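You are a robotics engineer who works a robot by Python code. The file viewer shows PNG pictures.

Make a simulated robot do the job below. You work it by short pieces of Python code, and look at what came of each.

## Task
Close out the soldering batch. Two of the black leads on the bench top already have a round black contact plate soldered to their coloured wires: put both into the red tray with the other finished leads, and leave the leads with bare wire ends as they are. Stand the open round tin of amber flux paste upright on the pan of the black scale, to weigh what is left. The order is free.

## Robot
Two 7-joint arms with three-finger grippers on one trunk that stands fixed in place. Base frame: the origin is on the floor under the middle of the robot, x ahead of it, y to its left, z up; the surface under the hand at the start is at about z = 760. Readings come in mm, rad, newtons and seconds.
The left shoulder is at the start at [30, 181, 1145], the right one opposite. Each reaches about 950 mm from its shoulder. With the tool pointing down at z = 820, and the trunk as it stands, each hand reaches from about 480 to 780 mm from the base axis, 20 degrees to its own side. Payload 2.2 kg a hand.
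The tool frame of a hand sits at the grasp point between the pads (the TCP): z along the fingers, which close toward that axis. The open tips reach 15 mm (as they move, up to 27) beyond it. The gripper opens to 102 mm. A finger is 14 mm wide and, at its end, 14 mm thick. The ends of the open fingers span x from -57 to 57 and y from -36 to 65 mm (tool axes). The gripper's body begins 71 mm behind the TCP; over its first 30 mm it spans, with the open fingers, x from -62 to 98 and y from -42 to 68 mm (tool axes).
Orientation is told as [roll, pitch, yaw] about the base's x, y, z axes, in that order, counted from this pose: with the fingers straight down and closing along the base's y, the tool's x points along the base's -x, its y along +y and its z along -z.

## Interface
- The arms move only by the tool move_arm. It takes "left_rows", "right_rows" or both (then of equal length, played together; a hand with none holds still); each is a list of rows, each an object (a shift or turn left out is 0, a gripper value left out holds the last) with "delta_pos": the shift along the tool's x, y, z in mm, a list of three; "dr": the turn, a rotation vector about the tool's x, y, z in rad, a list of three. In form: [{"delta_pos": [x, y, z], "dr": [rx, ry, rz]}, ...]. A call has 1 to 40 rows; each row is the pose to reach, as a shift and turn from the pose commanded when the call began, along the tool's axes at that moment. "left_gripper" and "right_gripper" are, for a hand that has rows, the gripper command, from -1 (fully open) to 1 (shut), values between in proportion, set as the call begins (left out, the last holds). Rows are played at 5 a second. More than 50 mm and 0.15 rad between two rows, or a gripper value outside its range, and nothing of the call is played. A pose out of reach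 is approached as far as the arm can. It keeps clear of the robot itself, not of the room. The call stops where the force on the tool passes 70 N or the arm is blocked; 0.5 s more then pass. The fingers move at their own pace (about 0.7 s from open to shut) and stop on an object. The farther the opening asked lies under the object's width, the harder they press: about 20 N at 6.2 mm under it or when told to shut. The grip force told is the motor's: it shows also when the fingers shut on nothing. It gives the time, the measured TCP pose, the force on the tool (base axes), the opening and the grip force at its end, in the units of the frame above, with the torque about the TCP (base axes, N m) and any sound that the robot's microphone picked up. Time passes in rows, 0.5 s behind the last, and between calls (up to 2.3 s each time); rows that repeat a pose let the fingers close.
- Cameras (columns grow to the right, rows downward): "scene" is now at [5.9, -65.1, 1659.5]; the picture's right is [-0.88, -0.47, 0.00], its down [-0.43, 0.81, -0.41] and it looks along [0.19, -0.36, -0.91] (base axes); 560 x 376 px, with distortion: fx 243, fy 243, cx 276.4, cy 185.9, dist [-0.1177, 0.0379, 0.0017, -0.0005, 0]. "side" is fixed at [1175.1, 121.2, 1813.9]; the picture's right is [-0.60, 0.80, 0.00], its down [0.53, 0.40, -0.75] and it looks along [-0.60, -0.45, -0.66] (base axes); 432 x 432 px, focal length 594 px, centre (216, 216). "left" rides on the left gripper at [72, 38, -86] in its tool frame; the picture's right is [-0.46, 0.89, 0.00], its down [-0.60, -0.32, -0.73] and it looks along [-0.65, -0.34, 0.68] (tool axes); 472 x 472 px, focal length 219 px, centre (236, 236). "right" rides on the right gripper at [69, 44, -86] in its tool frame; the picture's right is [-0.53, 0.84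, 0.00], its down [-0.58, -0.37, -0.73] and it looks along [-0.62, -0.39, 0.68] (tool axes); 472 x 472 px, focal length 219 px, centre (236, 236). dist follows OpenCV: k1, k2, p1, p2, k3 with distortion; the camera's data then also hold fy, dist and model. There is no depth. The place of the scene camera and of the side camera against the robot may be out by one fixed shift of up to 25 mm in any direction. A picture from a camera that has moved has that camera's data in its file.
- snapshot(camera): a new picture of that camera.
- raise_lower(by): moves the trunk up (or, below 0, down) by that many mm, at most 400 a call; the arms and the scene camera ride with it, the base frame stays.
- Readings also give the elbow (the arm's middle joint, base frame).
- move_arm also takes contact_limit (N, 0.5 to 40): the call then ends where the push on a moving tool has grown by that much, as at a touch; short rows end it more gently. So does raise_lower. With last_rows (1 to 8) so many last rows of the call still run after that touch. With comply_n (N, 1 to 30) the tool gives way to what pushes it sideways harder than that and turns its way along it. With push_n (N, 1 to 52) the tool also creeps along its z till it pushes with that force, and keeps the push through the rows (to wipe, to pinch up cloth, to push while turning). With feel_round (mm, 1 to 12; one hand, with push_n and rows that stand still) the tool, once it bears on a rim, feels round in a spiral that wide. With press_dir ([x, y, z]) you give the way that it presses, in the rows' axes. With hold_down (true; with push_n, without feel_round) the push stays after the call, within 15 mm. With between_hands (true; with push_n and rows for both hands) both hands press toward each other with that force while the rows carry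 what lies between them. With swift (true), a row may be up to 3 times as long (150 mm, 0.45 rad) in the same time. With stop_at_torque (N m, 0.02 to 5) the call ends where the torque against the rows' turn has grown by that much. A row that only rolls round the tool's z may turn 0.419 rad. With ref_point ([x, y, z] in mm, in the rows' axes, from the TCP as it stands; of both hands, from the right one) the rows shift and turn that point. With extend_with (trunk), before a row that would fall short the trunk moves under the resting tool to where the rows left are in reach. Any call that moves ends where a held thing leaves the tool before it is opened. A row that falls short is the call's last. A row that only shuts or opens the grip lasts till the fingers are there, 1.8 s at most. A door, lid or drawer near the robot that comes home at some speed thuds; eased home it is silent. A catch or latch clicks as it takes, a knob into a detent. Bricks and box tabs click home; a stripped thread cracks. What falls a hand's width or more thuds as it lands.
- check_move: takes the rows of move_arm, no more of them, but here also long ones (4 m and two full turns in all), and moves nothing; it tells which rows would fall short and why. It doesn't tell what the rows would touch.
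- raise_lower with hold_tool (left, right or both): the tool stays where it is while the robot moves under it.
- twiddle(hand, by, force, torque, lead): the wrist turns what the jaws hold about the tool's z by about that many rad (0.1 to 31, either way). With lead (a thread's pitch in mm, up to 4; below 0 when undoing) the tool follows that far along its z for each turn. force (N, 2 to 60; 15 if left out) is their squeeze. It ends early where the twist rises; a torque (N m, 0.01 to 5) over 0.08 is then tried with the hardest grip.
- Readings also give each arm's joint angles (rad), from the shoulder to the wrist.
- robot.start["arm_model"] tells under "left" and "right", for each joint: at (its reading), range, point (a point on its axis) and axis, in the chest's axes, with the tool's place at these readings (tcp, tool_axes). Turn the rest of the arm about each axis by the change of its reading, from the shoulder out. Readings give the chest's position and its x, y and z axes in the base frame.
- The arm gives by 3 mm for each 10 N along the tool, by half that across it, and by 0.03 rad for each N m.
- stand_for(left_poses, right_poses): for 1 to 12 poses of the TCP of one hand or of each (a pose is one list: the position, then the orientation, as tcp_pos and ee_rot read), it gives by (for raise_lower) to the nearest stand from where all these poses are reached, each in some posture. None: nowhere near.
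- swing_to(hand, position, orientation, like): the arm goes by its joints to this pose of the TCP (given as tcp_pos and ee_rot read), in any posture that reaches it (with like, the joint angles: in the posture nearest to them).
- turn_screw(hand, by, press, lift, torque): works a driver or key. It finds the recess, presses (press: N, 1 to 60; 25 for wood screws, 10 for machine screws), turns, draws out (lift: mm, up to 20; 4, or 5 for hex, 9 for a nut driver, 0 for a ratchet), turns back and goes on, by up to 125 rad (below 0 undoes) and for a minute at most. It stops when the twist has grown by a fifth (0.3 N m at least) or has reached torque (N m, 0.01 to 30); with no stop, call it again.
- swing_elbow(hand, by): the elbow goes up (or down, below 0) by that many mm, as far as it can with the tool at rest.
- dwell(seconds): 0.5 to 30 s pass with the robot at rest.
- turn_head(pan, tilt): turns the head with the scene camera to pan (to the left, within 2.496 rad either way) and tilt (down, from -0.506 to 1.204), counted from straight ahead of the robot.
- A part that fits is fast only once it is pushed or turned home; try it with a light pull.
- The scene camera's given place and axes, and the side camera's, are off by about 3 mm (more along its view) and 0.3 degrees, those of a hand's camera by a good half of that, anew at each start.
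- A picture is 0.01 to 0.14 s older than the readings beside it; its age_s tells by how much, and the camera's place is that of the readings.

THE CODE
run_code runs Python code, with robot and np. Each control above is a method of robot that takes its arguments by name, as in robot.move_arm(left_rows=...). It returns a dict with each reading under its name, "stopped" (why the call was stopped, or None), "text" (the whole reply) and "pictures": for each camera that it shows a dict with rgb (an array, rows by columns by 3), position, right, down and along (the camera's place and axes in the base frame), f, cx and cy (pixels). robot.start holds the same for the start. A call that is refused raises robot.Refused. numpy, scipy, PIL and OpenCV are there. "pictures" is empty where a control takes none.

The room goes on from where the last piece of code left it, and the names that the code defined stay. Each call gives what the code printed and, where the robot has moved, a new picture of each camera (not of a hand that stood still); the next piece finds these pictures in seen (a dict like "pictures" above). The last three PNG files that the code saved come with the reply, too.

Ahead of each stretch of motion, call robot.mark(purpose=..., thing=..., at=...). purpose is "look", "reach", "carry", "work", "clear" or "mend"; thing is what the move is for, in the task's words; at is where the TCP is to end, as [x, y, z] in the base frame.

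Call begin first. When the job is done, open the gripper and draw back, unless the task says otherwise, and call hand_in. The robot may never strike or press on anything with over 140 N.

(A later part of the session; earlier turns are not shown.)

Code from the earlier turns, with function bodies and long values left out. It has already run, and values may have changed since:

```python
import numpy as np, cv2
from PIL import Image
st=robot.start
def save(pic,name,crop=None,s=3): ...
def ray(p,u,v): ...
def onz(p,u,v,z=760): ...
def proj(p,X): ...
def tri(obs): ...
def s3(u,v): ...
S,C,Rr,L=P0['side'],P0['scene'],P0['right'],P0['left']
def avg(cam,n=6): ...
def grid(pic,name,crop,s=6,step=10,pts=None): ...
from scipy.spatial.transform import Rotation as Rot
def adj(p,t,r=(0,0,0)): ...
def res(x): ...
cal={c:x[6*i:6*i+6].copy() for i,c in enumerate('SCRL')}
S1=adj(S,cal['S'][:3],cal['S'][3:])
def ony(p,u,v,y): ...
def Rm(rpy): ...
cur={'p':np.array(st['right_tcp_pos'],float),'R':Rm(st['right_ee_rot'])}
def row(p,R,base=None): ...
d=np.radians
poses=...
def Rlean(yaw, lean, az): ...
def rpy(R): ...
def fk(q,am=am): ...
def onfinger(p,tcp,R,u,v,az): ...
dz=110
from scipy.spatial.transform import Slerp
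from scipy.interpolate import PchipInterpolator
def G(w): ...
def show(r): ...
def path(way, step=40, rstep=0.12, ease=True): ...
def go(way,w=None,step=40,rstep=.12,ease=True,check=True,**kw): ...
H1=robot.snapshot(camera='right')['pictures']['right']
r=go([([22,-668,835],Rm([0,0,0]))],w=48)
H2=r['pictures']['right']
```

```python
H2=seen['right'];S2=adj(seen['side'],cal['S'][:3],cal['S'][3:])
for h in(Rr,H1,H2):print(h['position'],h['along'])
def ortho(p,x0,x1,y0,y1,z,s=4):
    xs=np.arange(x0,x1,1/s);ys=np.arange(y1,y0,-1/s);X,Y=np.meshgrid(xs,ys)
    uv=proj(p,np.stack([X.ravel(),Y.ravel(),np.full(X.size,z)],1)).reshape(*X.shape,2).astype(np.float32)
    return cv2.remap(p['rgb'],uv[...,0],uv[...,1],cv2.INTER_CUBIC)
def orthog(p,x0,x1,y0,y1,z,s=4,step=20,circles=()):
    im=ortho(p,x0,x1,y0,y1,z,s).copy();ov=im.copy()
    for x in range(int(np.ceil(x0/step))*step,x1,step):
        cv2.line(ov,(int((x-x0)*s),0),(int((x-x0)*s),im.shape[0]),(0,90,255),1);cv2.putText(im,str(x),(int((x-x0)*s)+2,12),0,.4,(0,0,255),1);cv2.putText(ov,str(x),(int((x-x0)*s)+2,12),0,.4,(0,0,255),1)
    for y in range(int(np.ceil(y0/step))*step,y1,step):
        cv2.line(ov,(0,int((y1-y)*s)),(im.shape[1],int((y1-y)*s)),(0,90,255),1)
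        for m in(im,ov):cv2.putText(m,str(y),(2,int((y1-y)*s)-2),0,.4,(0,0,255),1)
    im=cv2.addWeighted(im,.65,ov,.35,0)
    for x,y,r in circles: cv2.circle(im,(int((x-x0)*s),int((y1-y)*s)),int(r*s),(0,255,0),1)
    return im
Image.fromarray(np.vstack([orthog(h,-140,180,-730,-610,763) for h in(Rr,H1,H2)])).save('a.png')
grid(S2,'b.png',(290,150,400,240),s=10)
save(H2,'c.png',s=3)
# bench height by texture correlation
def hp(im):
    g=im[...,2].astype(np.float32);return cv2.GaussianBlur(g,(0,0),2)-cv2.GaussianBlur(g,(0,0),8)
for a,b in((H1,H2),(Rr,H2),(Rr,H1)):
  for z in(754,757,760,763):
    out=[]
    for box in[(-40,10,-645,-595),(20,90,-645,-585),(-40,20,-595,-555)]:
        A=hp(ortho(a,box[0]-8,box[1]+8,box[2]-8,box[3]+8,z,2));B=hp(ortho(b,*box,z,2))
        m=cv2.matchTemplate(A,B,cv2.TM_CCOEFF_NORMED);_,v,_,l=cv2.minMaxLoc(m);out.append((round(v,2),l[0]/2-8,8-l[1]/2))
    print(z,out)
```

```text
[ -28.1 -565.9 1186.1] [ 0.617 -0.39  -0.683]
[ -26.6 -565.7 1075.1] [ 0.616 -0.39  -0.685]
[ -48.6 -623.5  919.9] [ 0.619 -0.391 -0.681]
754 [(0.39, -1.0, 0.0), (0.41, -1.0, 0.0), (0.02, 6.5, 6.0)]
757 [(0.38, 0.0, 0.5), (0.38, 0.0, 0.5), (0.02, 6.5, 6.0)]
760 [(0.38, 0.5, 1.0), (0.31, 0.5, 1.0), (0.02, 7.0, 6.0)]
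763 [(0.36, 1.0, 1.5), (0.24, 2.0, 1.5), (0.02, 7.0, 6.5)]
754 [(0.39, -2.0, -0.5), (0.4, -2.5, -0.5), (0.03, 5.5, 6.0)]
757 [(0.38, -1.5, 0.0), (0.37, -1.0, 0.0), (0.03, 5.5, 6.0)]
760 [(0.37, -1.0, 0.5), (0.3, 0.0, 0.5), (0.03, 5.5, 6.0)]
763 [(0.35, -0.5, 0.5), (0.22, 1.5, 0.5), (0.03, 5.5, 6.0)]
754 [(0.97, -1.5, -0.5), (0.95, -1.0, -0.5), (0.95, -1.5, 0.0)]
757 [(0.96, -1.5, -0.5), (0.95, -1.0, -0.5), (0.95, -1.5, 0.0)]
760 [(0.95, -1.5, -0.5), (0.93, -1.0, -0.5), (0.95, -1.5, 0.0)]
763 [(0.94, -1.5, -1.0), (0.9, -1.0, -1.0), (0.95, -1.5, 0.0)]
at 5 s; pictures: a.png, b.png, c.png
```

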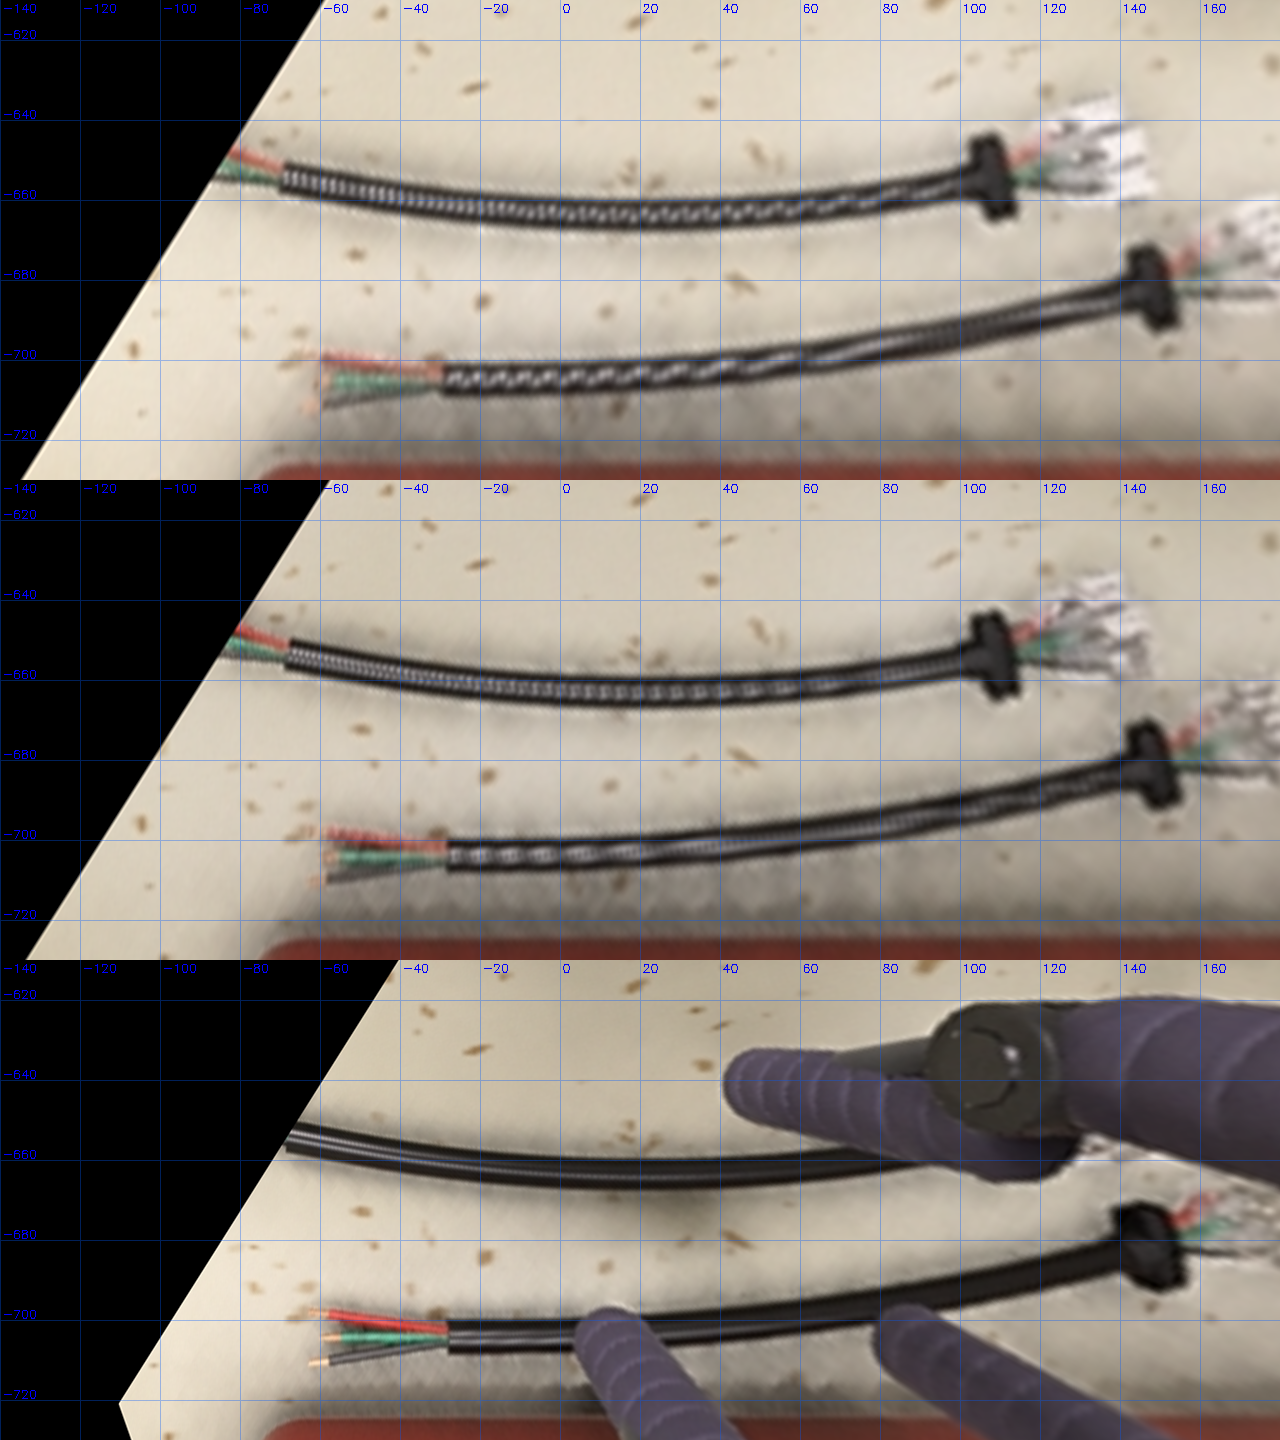

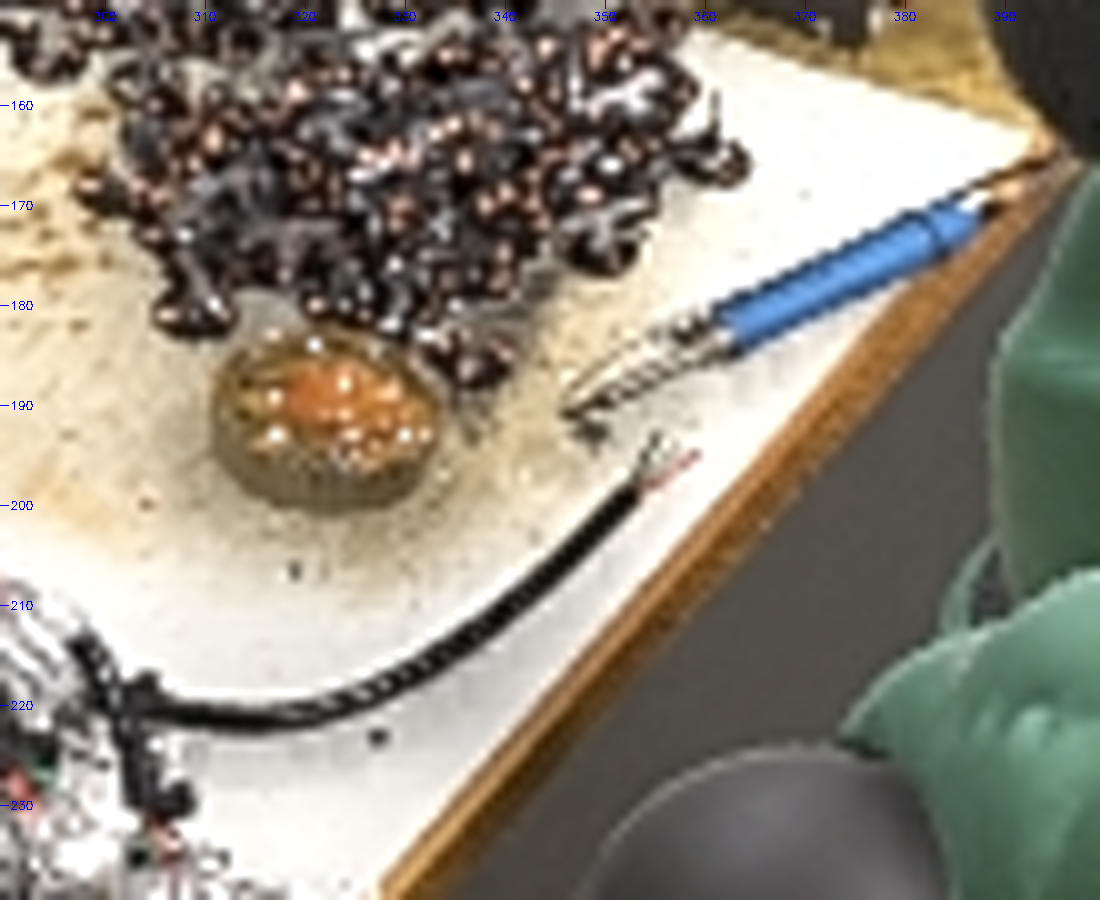

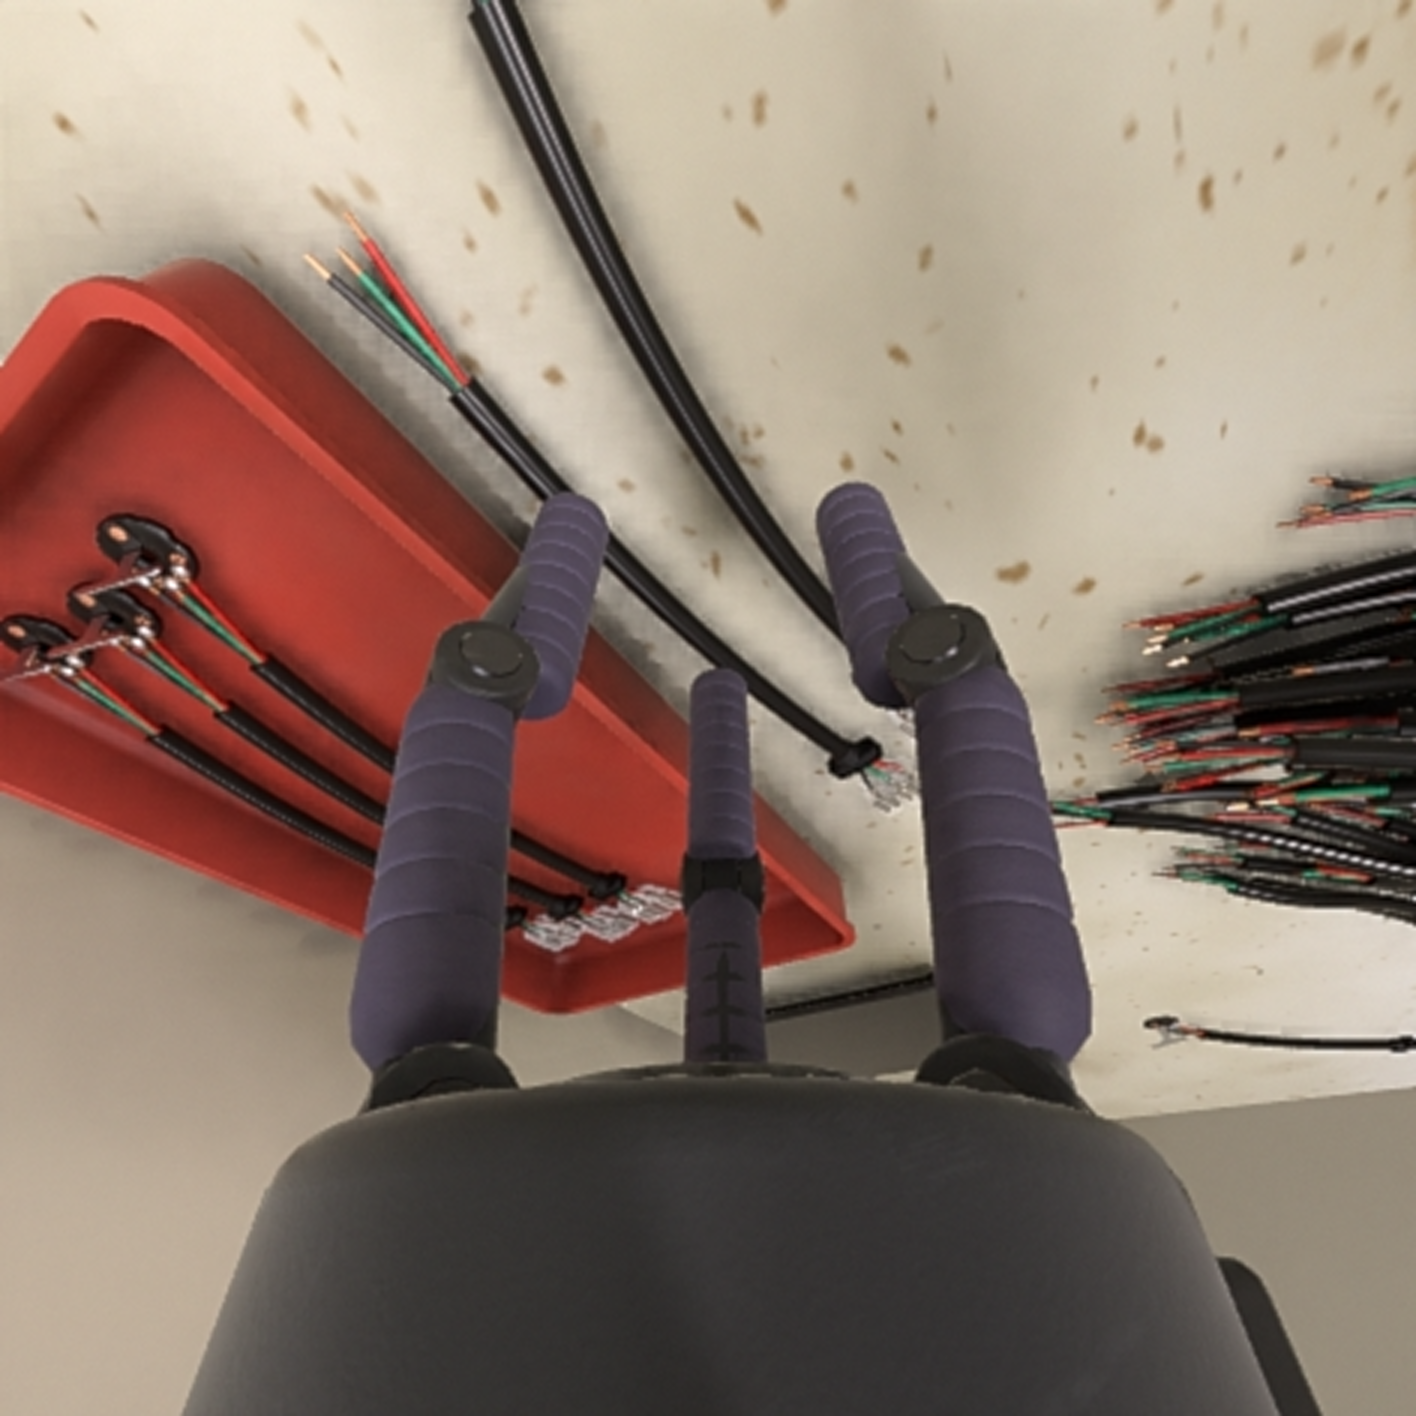

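```python
cur['p']=np.array([20.3,-667.3,834.5])
robot.mark(purpose='reach',thing='finished lead beside the red tray',at=[21,-667.5,786])
zs=list(np.arange(829.5,793,-5))+list(np.arange(792,781,-1.2))
rows=[row([21,-667.5,z],cur['R']) for z in zs]
r=robot.move_arm(right_rows=rows,right_gripper=G(38),contact_limit=3.0);show(r)
```

```text
{'stopped': "stopped in row 17 (right hand): the force on the tool changed by as much as was asked; the commanded pose now lies on the row's line, as far along as the tool got", 'clock': 8.6, 'right_tcp_pos': [21.4, -666.2, 787.0], 'right_ee_rot': [-0.001, -0.001, 0.001], 'right_force': [-1.0, 0.1, 0.3], 'right_ft_torque': [-0.03, -0.02, 0.0], 'right_gripper_width': 35.6, 'right_finger_force': 0.0, 'right_joint angles': [1.593, 0.124, 0.457, 1.618, 0.016, 0.59, -1.606], 'right_elbow': [25.7, -440.0, 1283.3], 'chest position': [1.5, -2.1, 1034.8]}
   right joints allow a turn about the tool's z of: [4.538, -1.396]
   stopped in row 17 (right hand): the force on the tool changed by as much as was asked; the commanded pose now lies on the row's line, as far along as the tool got
at 9 s; pictures: scene, right, side
```

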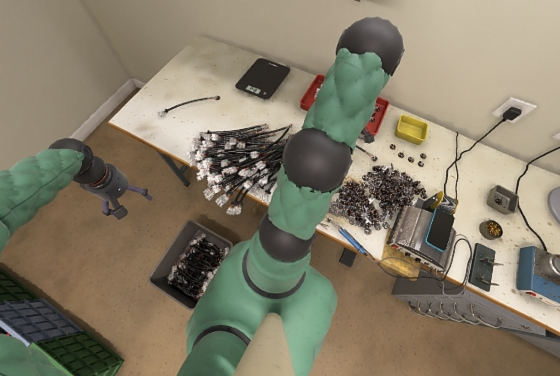

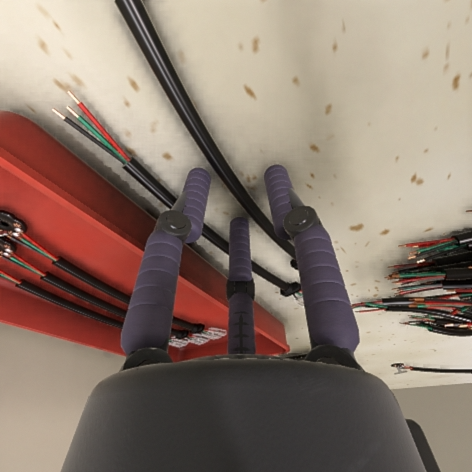

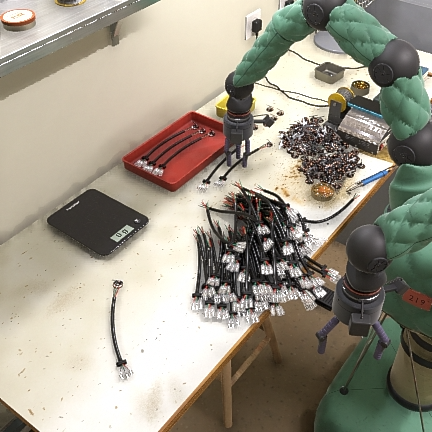

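```python
print(seen['right']['position'])
cur['p']=np.array([21,-667.3,786.5])
r=robot.move_arm(right_rows=[row(cur['p'],cur['R'])],right_gripper=1);show(r)
h=robot.snapshot(camera='right')['pictures']['right'];print(h['position']);save(h,'a.png',crop=(80,0,380,330),s=4)
```

```text
[ -45.  -622.6  872. ]
{'stopped': None, 'clock': 9.4, 'right_tcp_pos': [20.9, -666.5, 786.7], 'right_ee_rot': [0.0, 0.0, 0.001], 'right_force': [0.1, 0.6, 1.8], 'right_ft_torque': [0.02, -0.01, -0.04], 'right_gripper_width': 12.1, 'right_finger_force': 19.9, 'right_joint angles': [1.593, 0.127, 0.457, 1.614, 0.016, 0.592, -1.606], 'right_elbow': [25.7, -440.0, 1283.3], 'chest position': [1.5, -1.9, 1034.8]}
   right joints allow a turn about the tool's z of: [4.538, -1.396]
[ -45.4 -622.9  871.8]
at 9 s; pictures: scene, right, side, a.png
```

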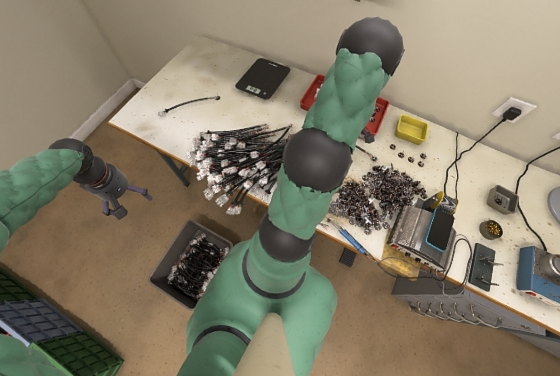

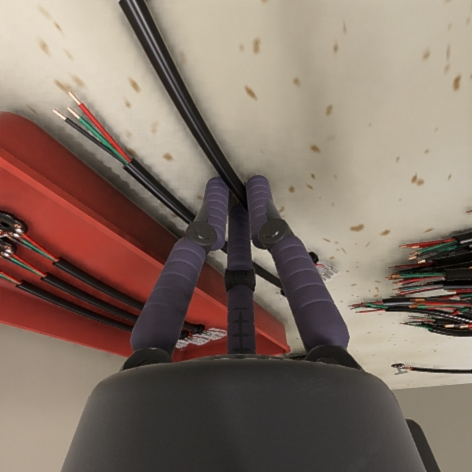

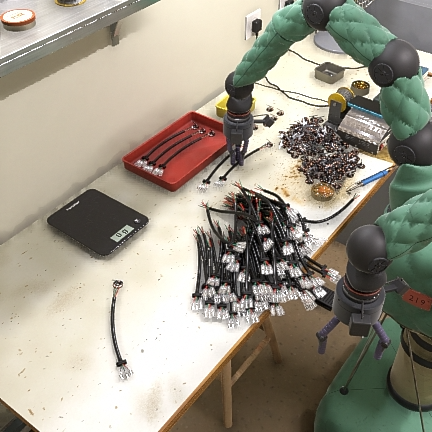

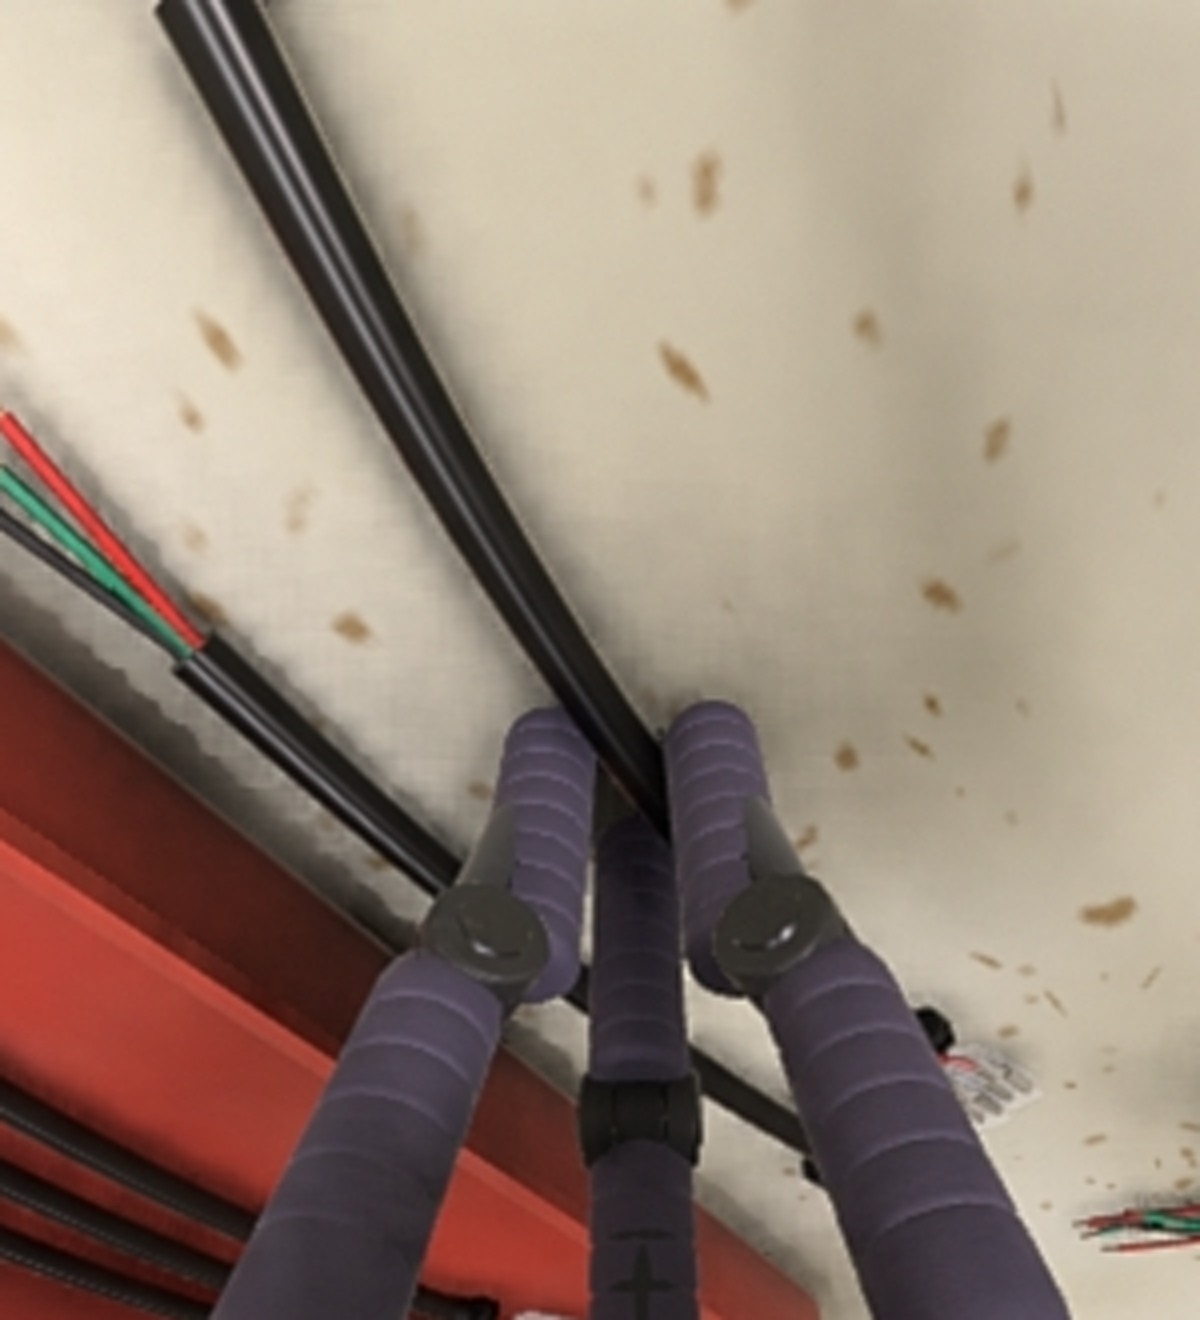

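```python
Image.fromarray(np.vstack([orthog(Rr,-100,270,-930,-700,767,s=3),orthog(Rr,-100,270,-930,-700,795,s=3)])).save('a.png')
Image.fromarray(np.vstack([orthog(S1,-140,270,-930,-620,767,s=3)])).save('b.png')
Image.fromarray(np.vstack([orthog(H1,-100,270,-930,-700,767,s=3),orthog(H2,-100,270,-930,-700,767,s=3)])).save('c.png')
```

```text
at 9 s; pictures: a.png, b.png, c.png
```

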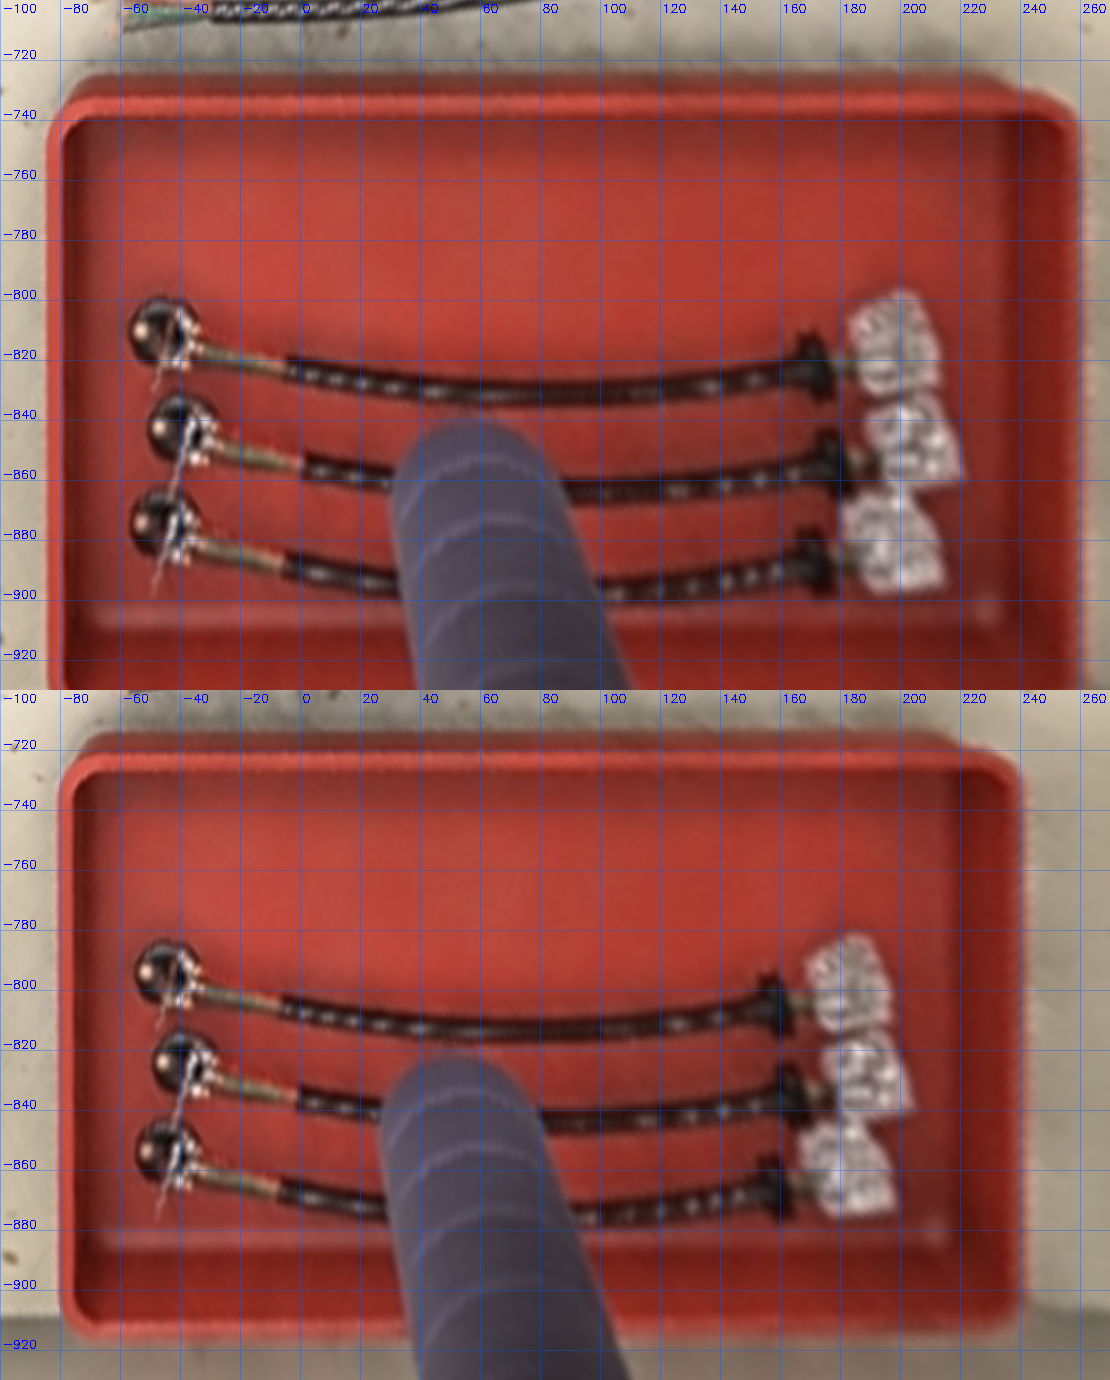

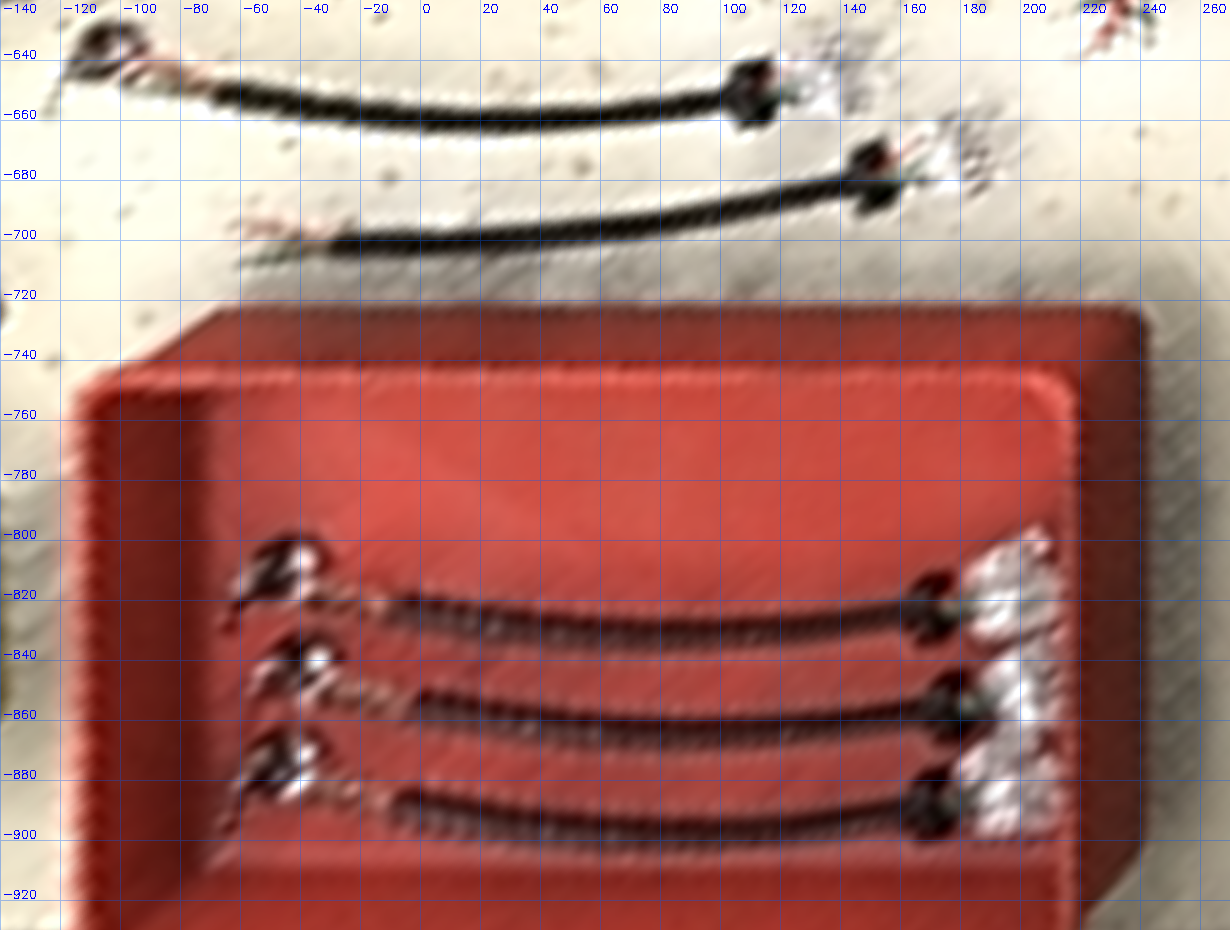

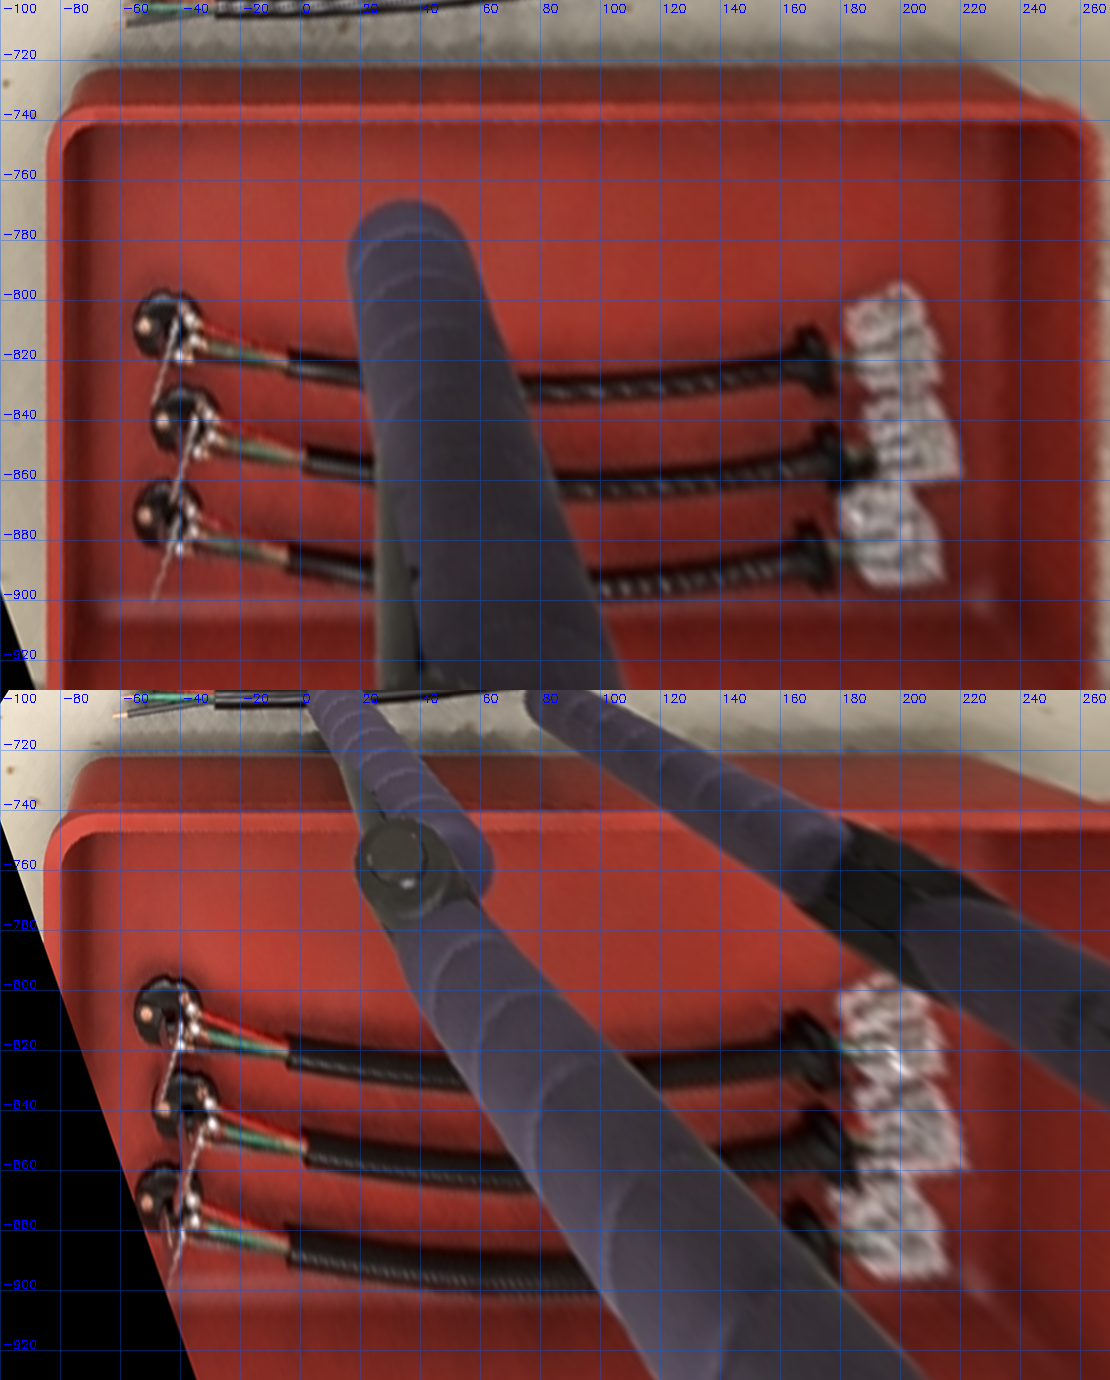

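```python
robot.mark(purpose='carry',thing='finished lead to the red tray',at=[89,-803,792])
Rz=cur['R']
r=go([([23,-672,830],Rz),([45,-720,858],Rz),([80,-785,852],Rz),([89,-803,834],Rz)],step=30)
h=robot.snapshot(camera='right')['pictures']['right'];s=adj(robot.snapshot(camera='side')['pictures']['side'],cal['S'][:3],cal['S'][3:])
print(h['position'])
Image.fromarray(np.vstack([orthog(h,-100,270,-900,-700,811,s=3),orthog(s,-100,270,-900,-700,811,s=3)])).save('a.png')
grid(s,'b.png',(100,70,290,210),s=6)
```

```text
{'stopped': None, 'clock': 11.8, 'right_tcp_pos': [88.8, -802.1, 835.2], 'right_ee_rot': [-0.001, 0.0, 0.001], 'right_force': [0.1, 0.1, -0.1], 'right_ft_torque': [0.0, 0.0, 0.03], 'right_gripper_width': 12.1, 'right_finger_force': 19.8, 'right_joint angles': [1.471, 0.45, 0.234, 1.136, -0.042, 0.97, -1.454], 'right_elbow': [50.2, -497.7, 1230.5], 'chest position': [1.6, -2.4, 1034.8]}
   right joints allow a turn about the tool's z of: [4.363, -1.396]
[  21.7 -759.4  920.3]
at 12 s; pictures: scene, right, side, a.png, b.png
```

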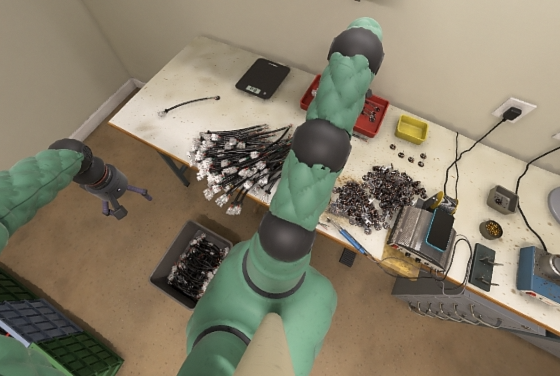

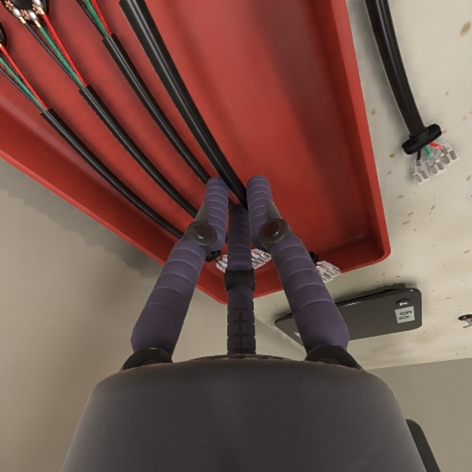

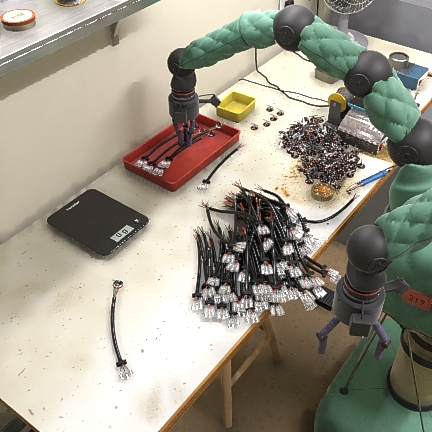

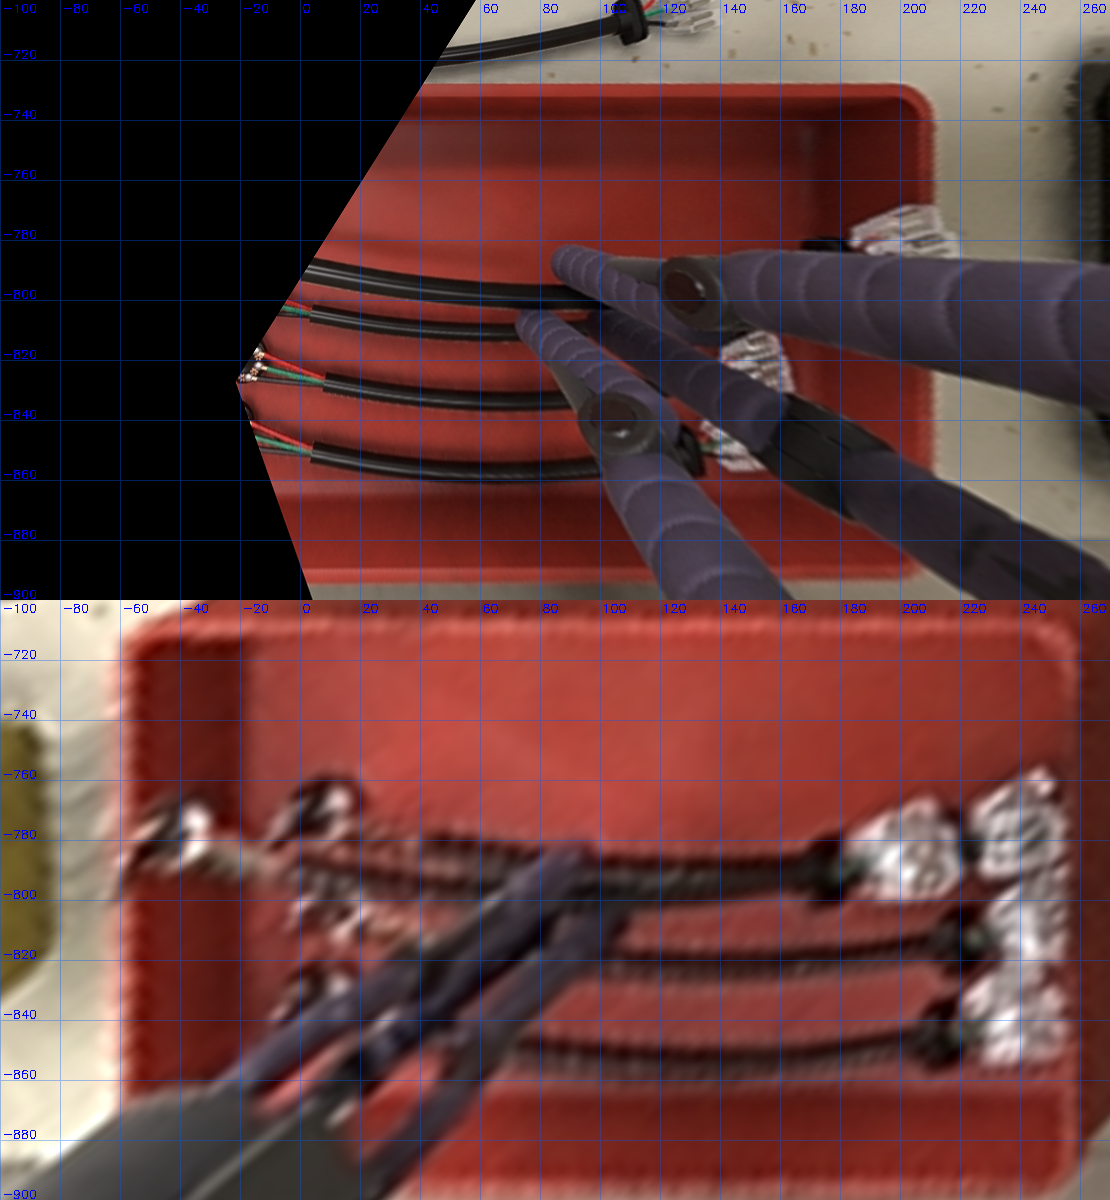

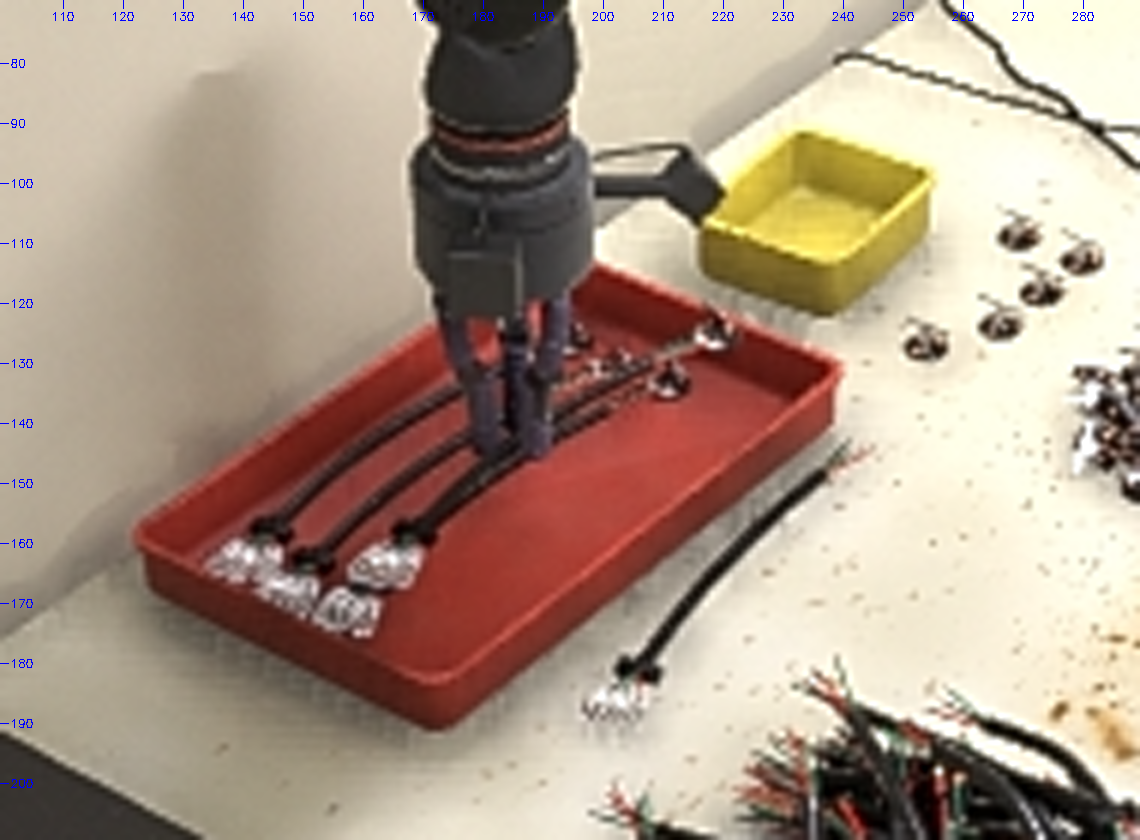

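```python
zs=list(np.arange(829,798,-5))+list(np.arange(796.5,786,-1.2))
rows=[row([89,-803,z],cur['R']) for z in zs]
r=robot.move_arm(right_rows=rows,contact_limit=2.5);show(r)
cur['p']=np.array([89,-803,r['right_tcp_pos'][2] if r['stopped'] else zs[-1]])
if r['right_tcp_pos'][2]<797:
    robot.mark(purpose='clear',thing='finished lead in the red tray',at=[89,-803,860])
    r=robot.move_arm(right_rows=[row(cur['p']+[0,0,1],cur['R'])]*3,right_gripper=G(30));show(r)
    cur['p']=cur['p']+[0,0,1]
s=adj(avg('side',4),cal['S'][:3],cal['S'][3:]);c=adj(avg('scene',4),cal['C'][:3],cal['C'][3:])
Image.fromarray(np.hstack([orthog(s,-90,110,-480,-290,762,s=4),orthog(s,-90,110,-480,-290,778,s=4)])).save('a.png')
grid(s,'b.png',(100,70,290,210),s=6)
```

```text
{'stopped': "stopped in row 15 (right hand): the force on the tool changed by as much as was asked; the commanded pose now lies on the row's line, as far along as the tool got", 'clock': 15.3, 'right_tcp_pos': [89.2, -803.3, 791.6], 'right_ee_rot': [-0.001, 0.0, 0.001], 'right_force': [0.0, -0.5, 1.7], 'right_ft_torque': [-0.01, 0.02, 0.03], 'right_gripper_width': 12.1, 'right_finger_force': 20.3, 'right_joint angles': [1.473, 0.51, 0.26, 1.119, -0.042, 0.904, -1.454], 'right_elbow': [53.1, -505.2, 1207.9], 'chest position': [1.6, -2.5, 1034.8]}
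   right joints allow a turn about the tool's z of: [4.363, -1.396]
   stopped in row 15 (right hand): the force on the tool changed by as much as was asked; the commanded pose now lies on the row's line, as far along as the tool got
{'stopped': None, 'clock': 15.9, 'right_tcp_pos': [89.8, -803.9, 792.5], 'right_ee_rot': [0.0, 0.002, 0.001], 'right_force': [0.0, 0.2, 0.3], 'right_ft_torque': [-0.04, -0.02, 0.0], 'right_gripper_width': 28.0, 'right_finger_force': 0.1, 'right_joint angles': [1.471, 0.51, 0.258, 1.119, -0.044, 0.908, -1.45], 'right_elbow': [53.1, -505.2, 1207.9], 'chest position': [1.7, -2.5, 1034.8]}
   right joints allow a turn about the tool's z of: [4.363, -1.396]
at 16 s; pictures: scene, right, side, a.png, b.png
```

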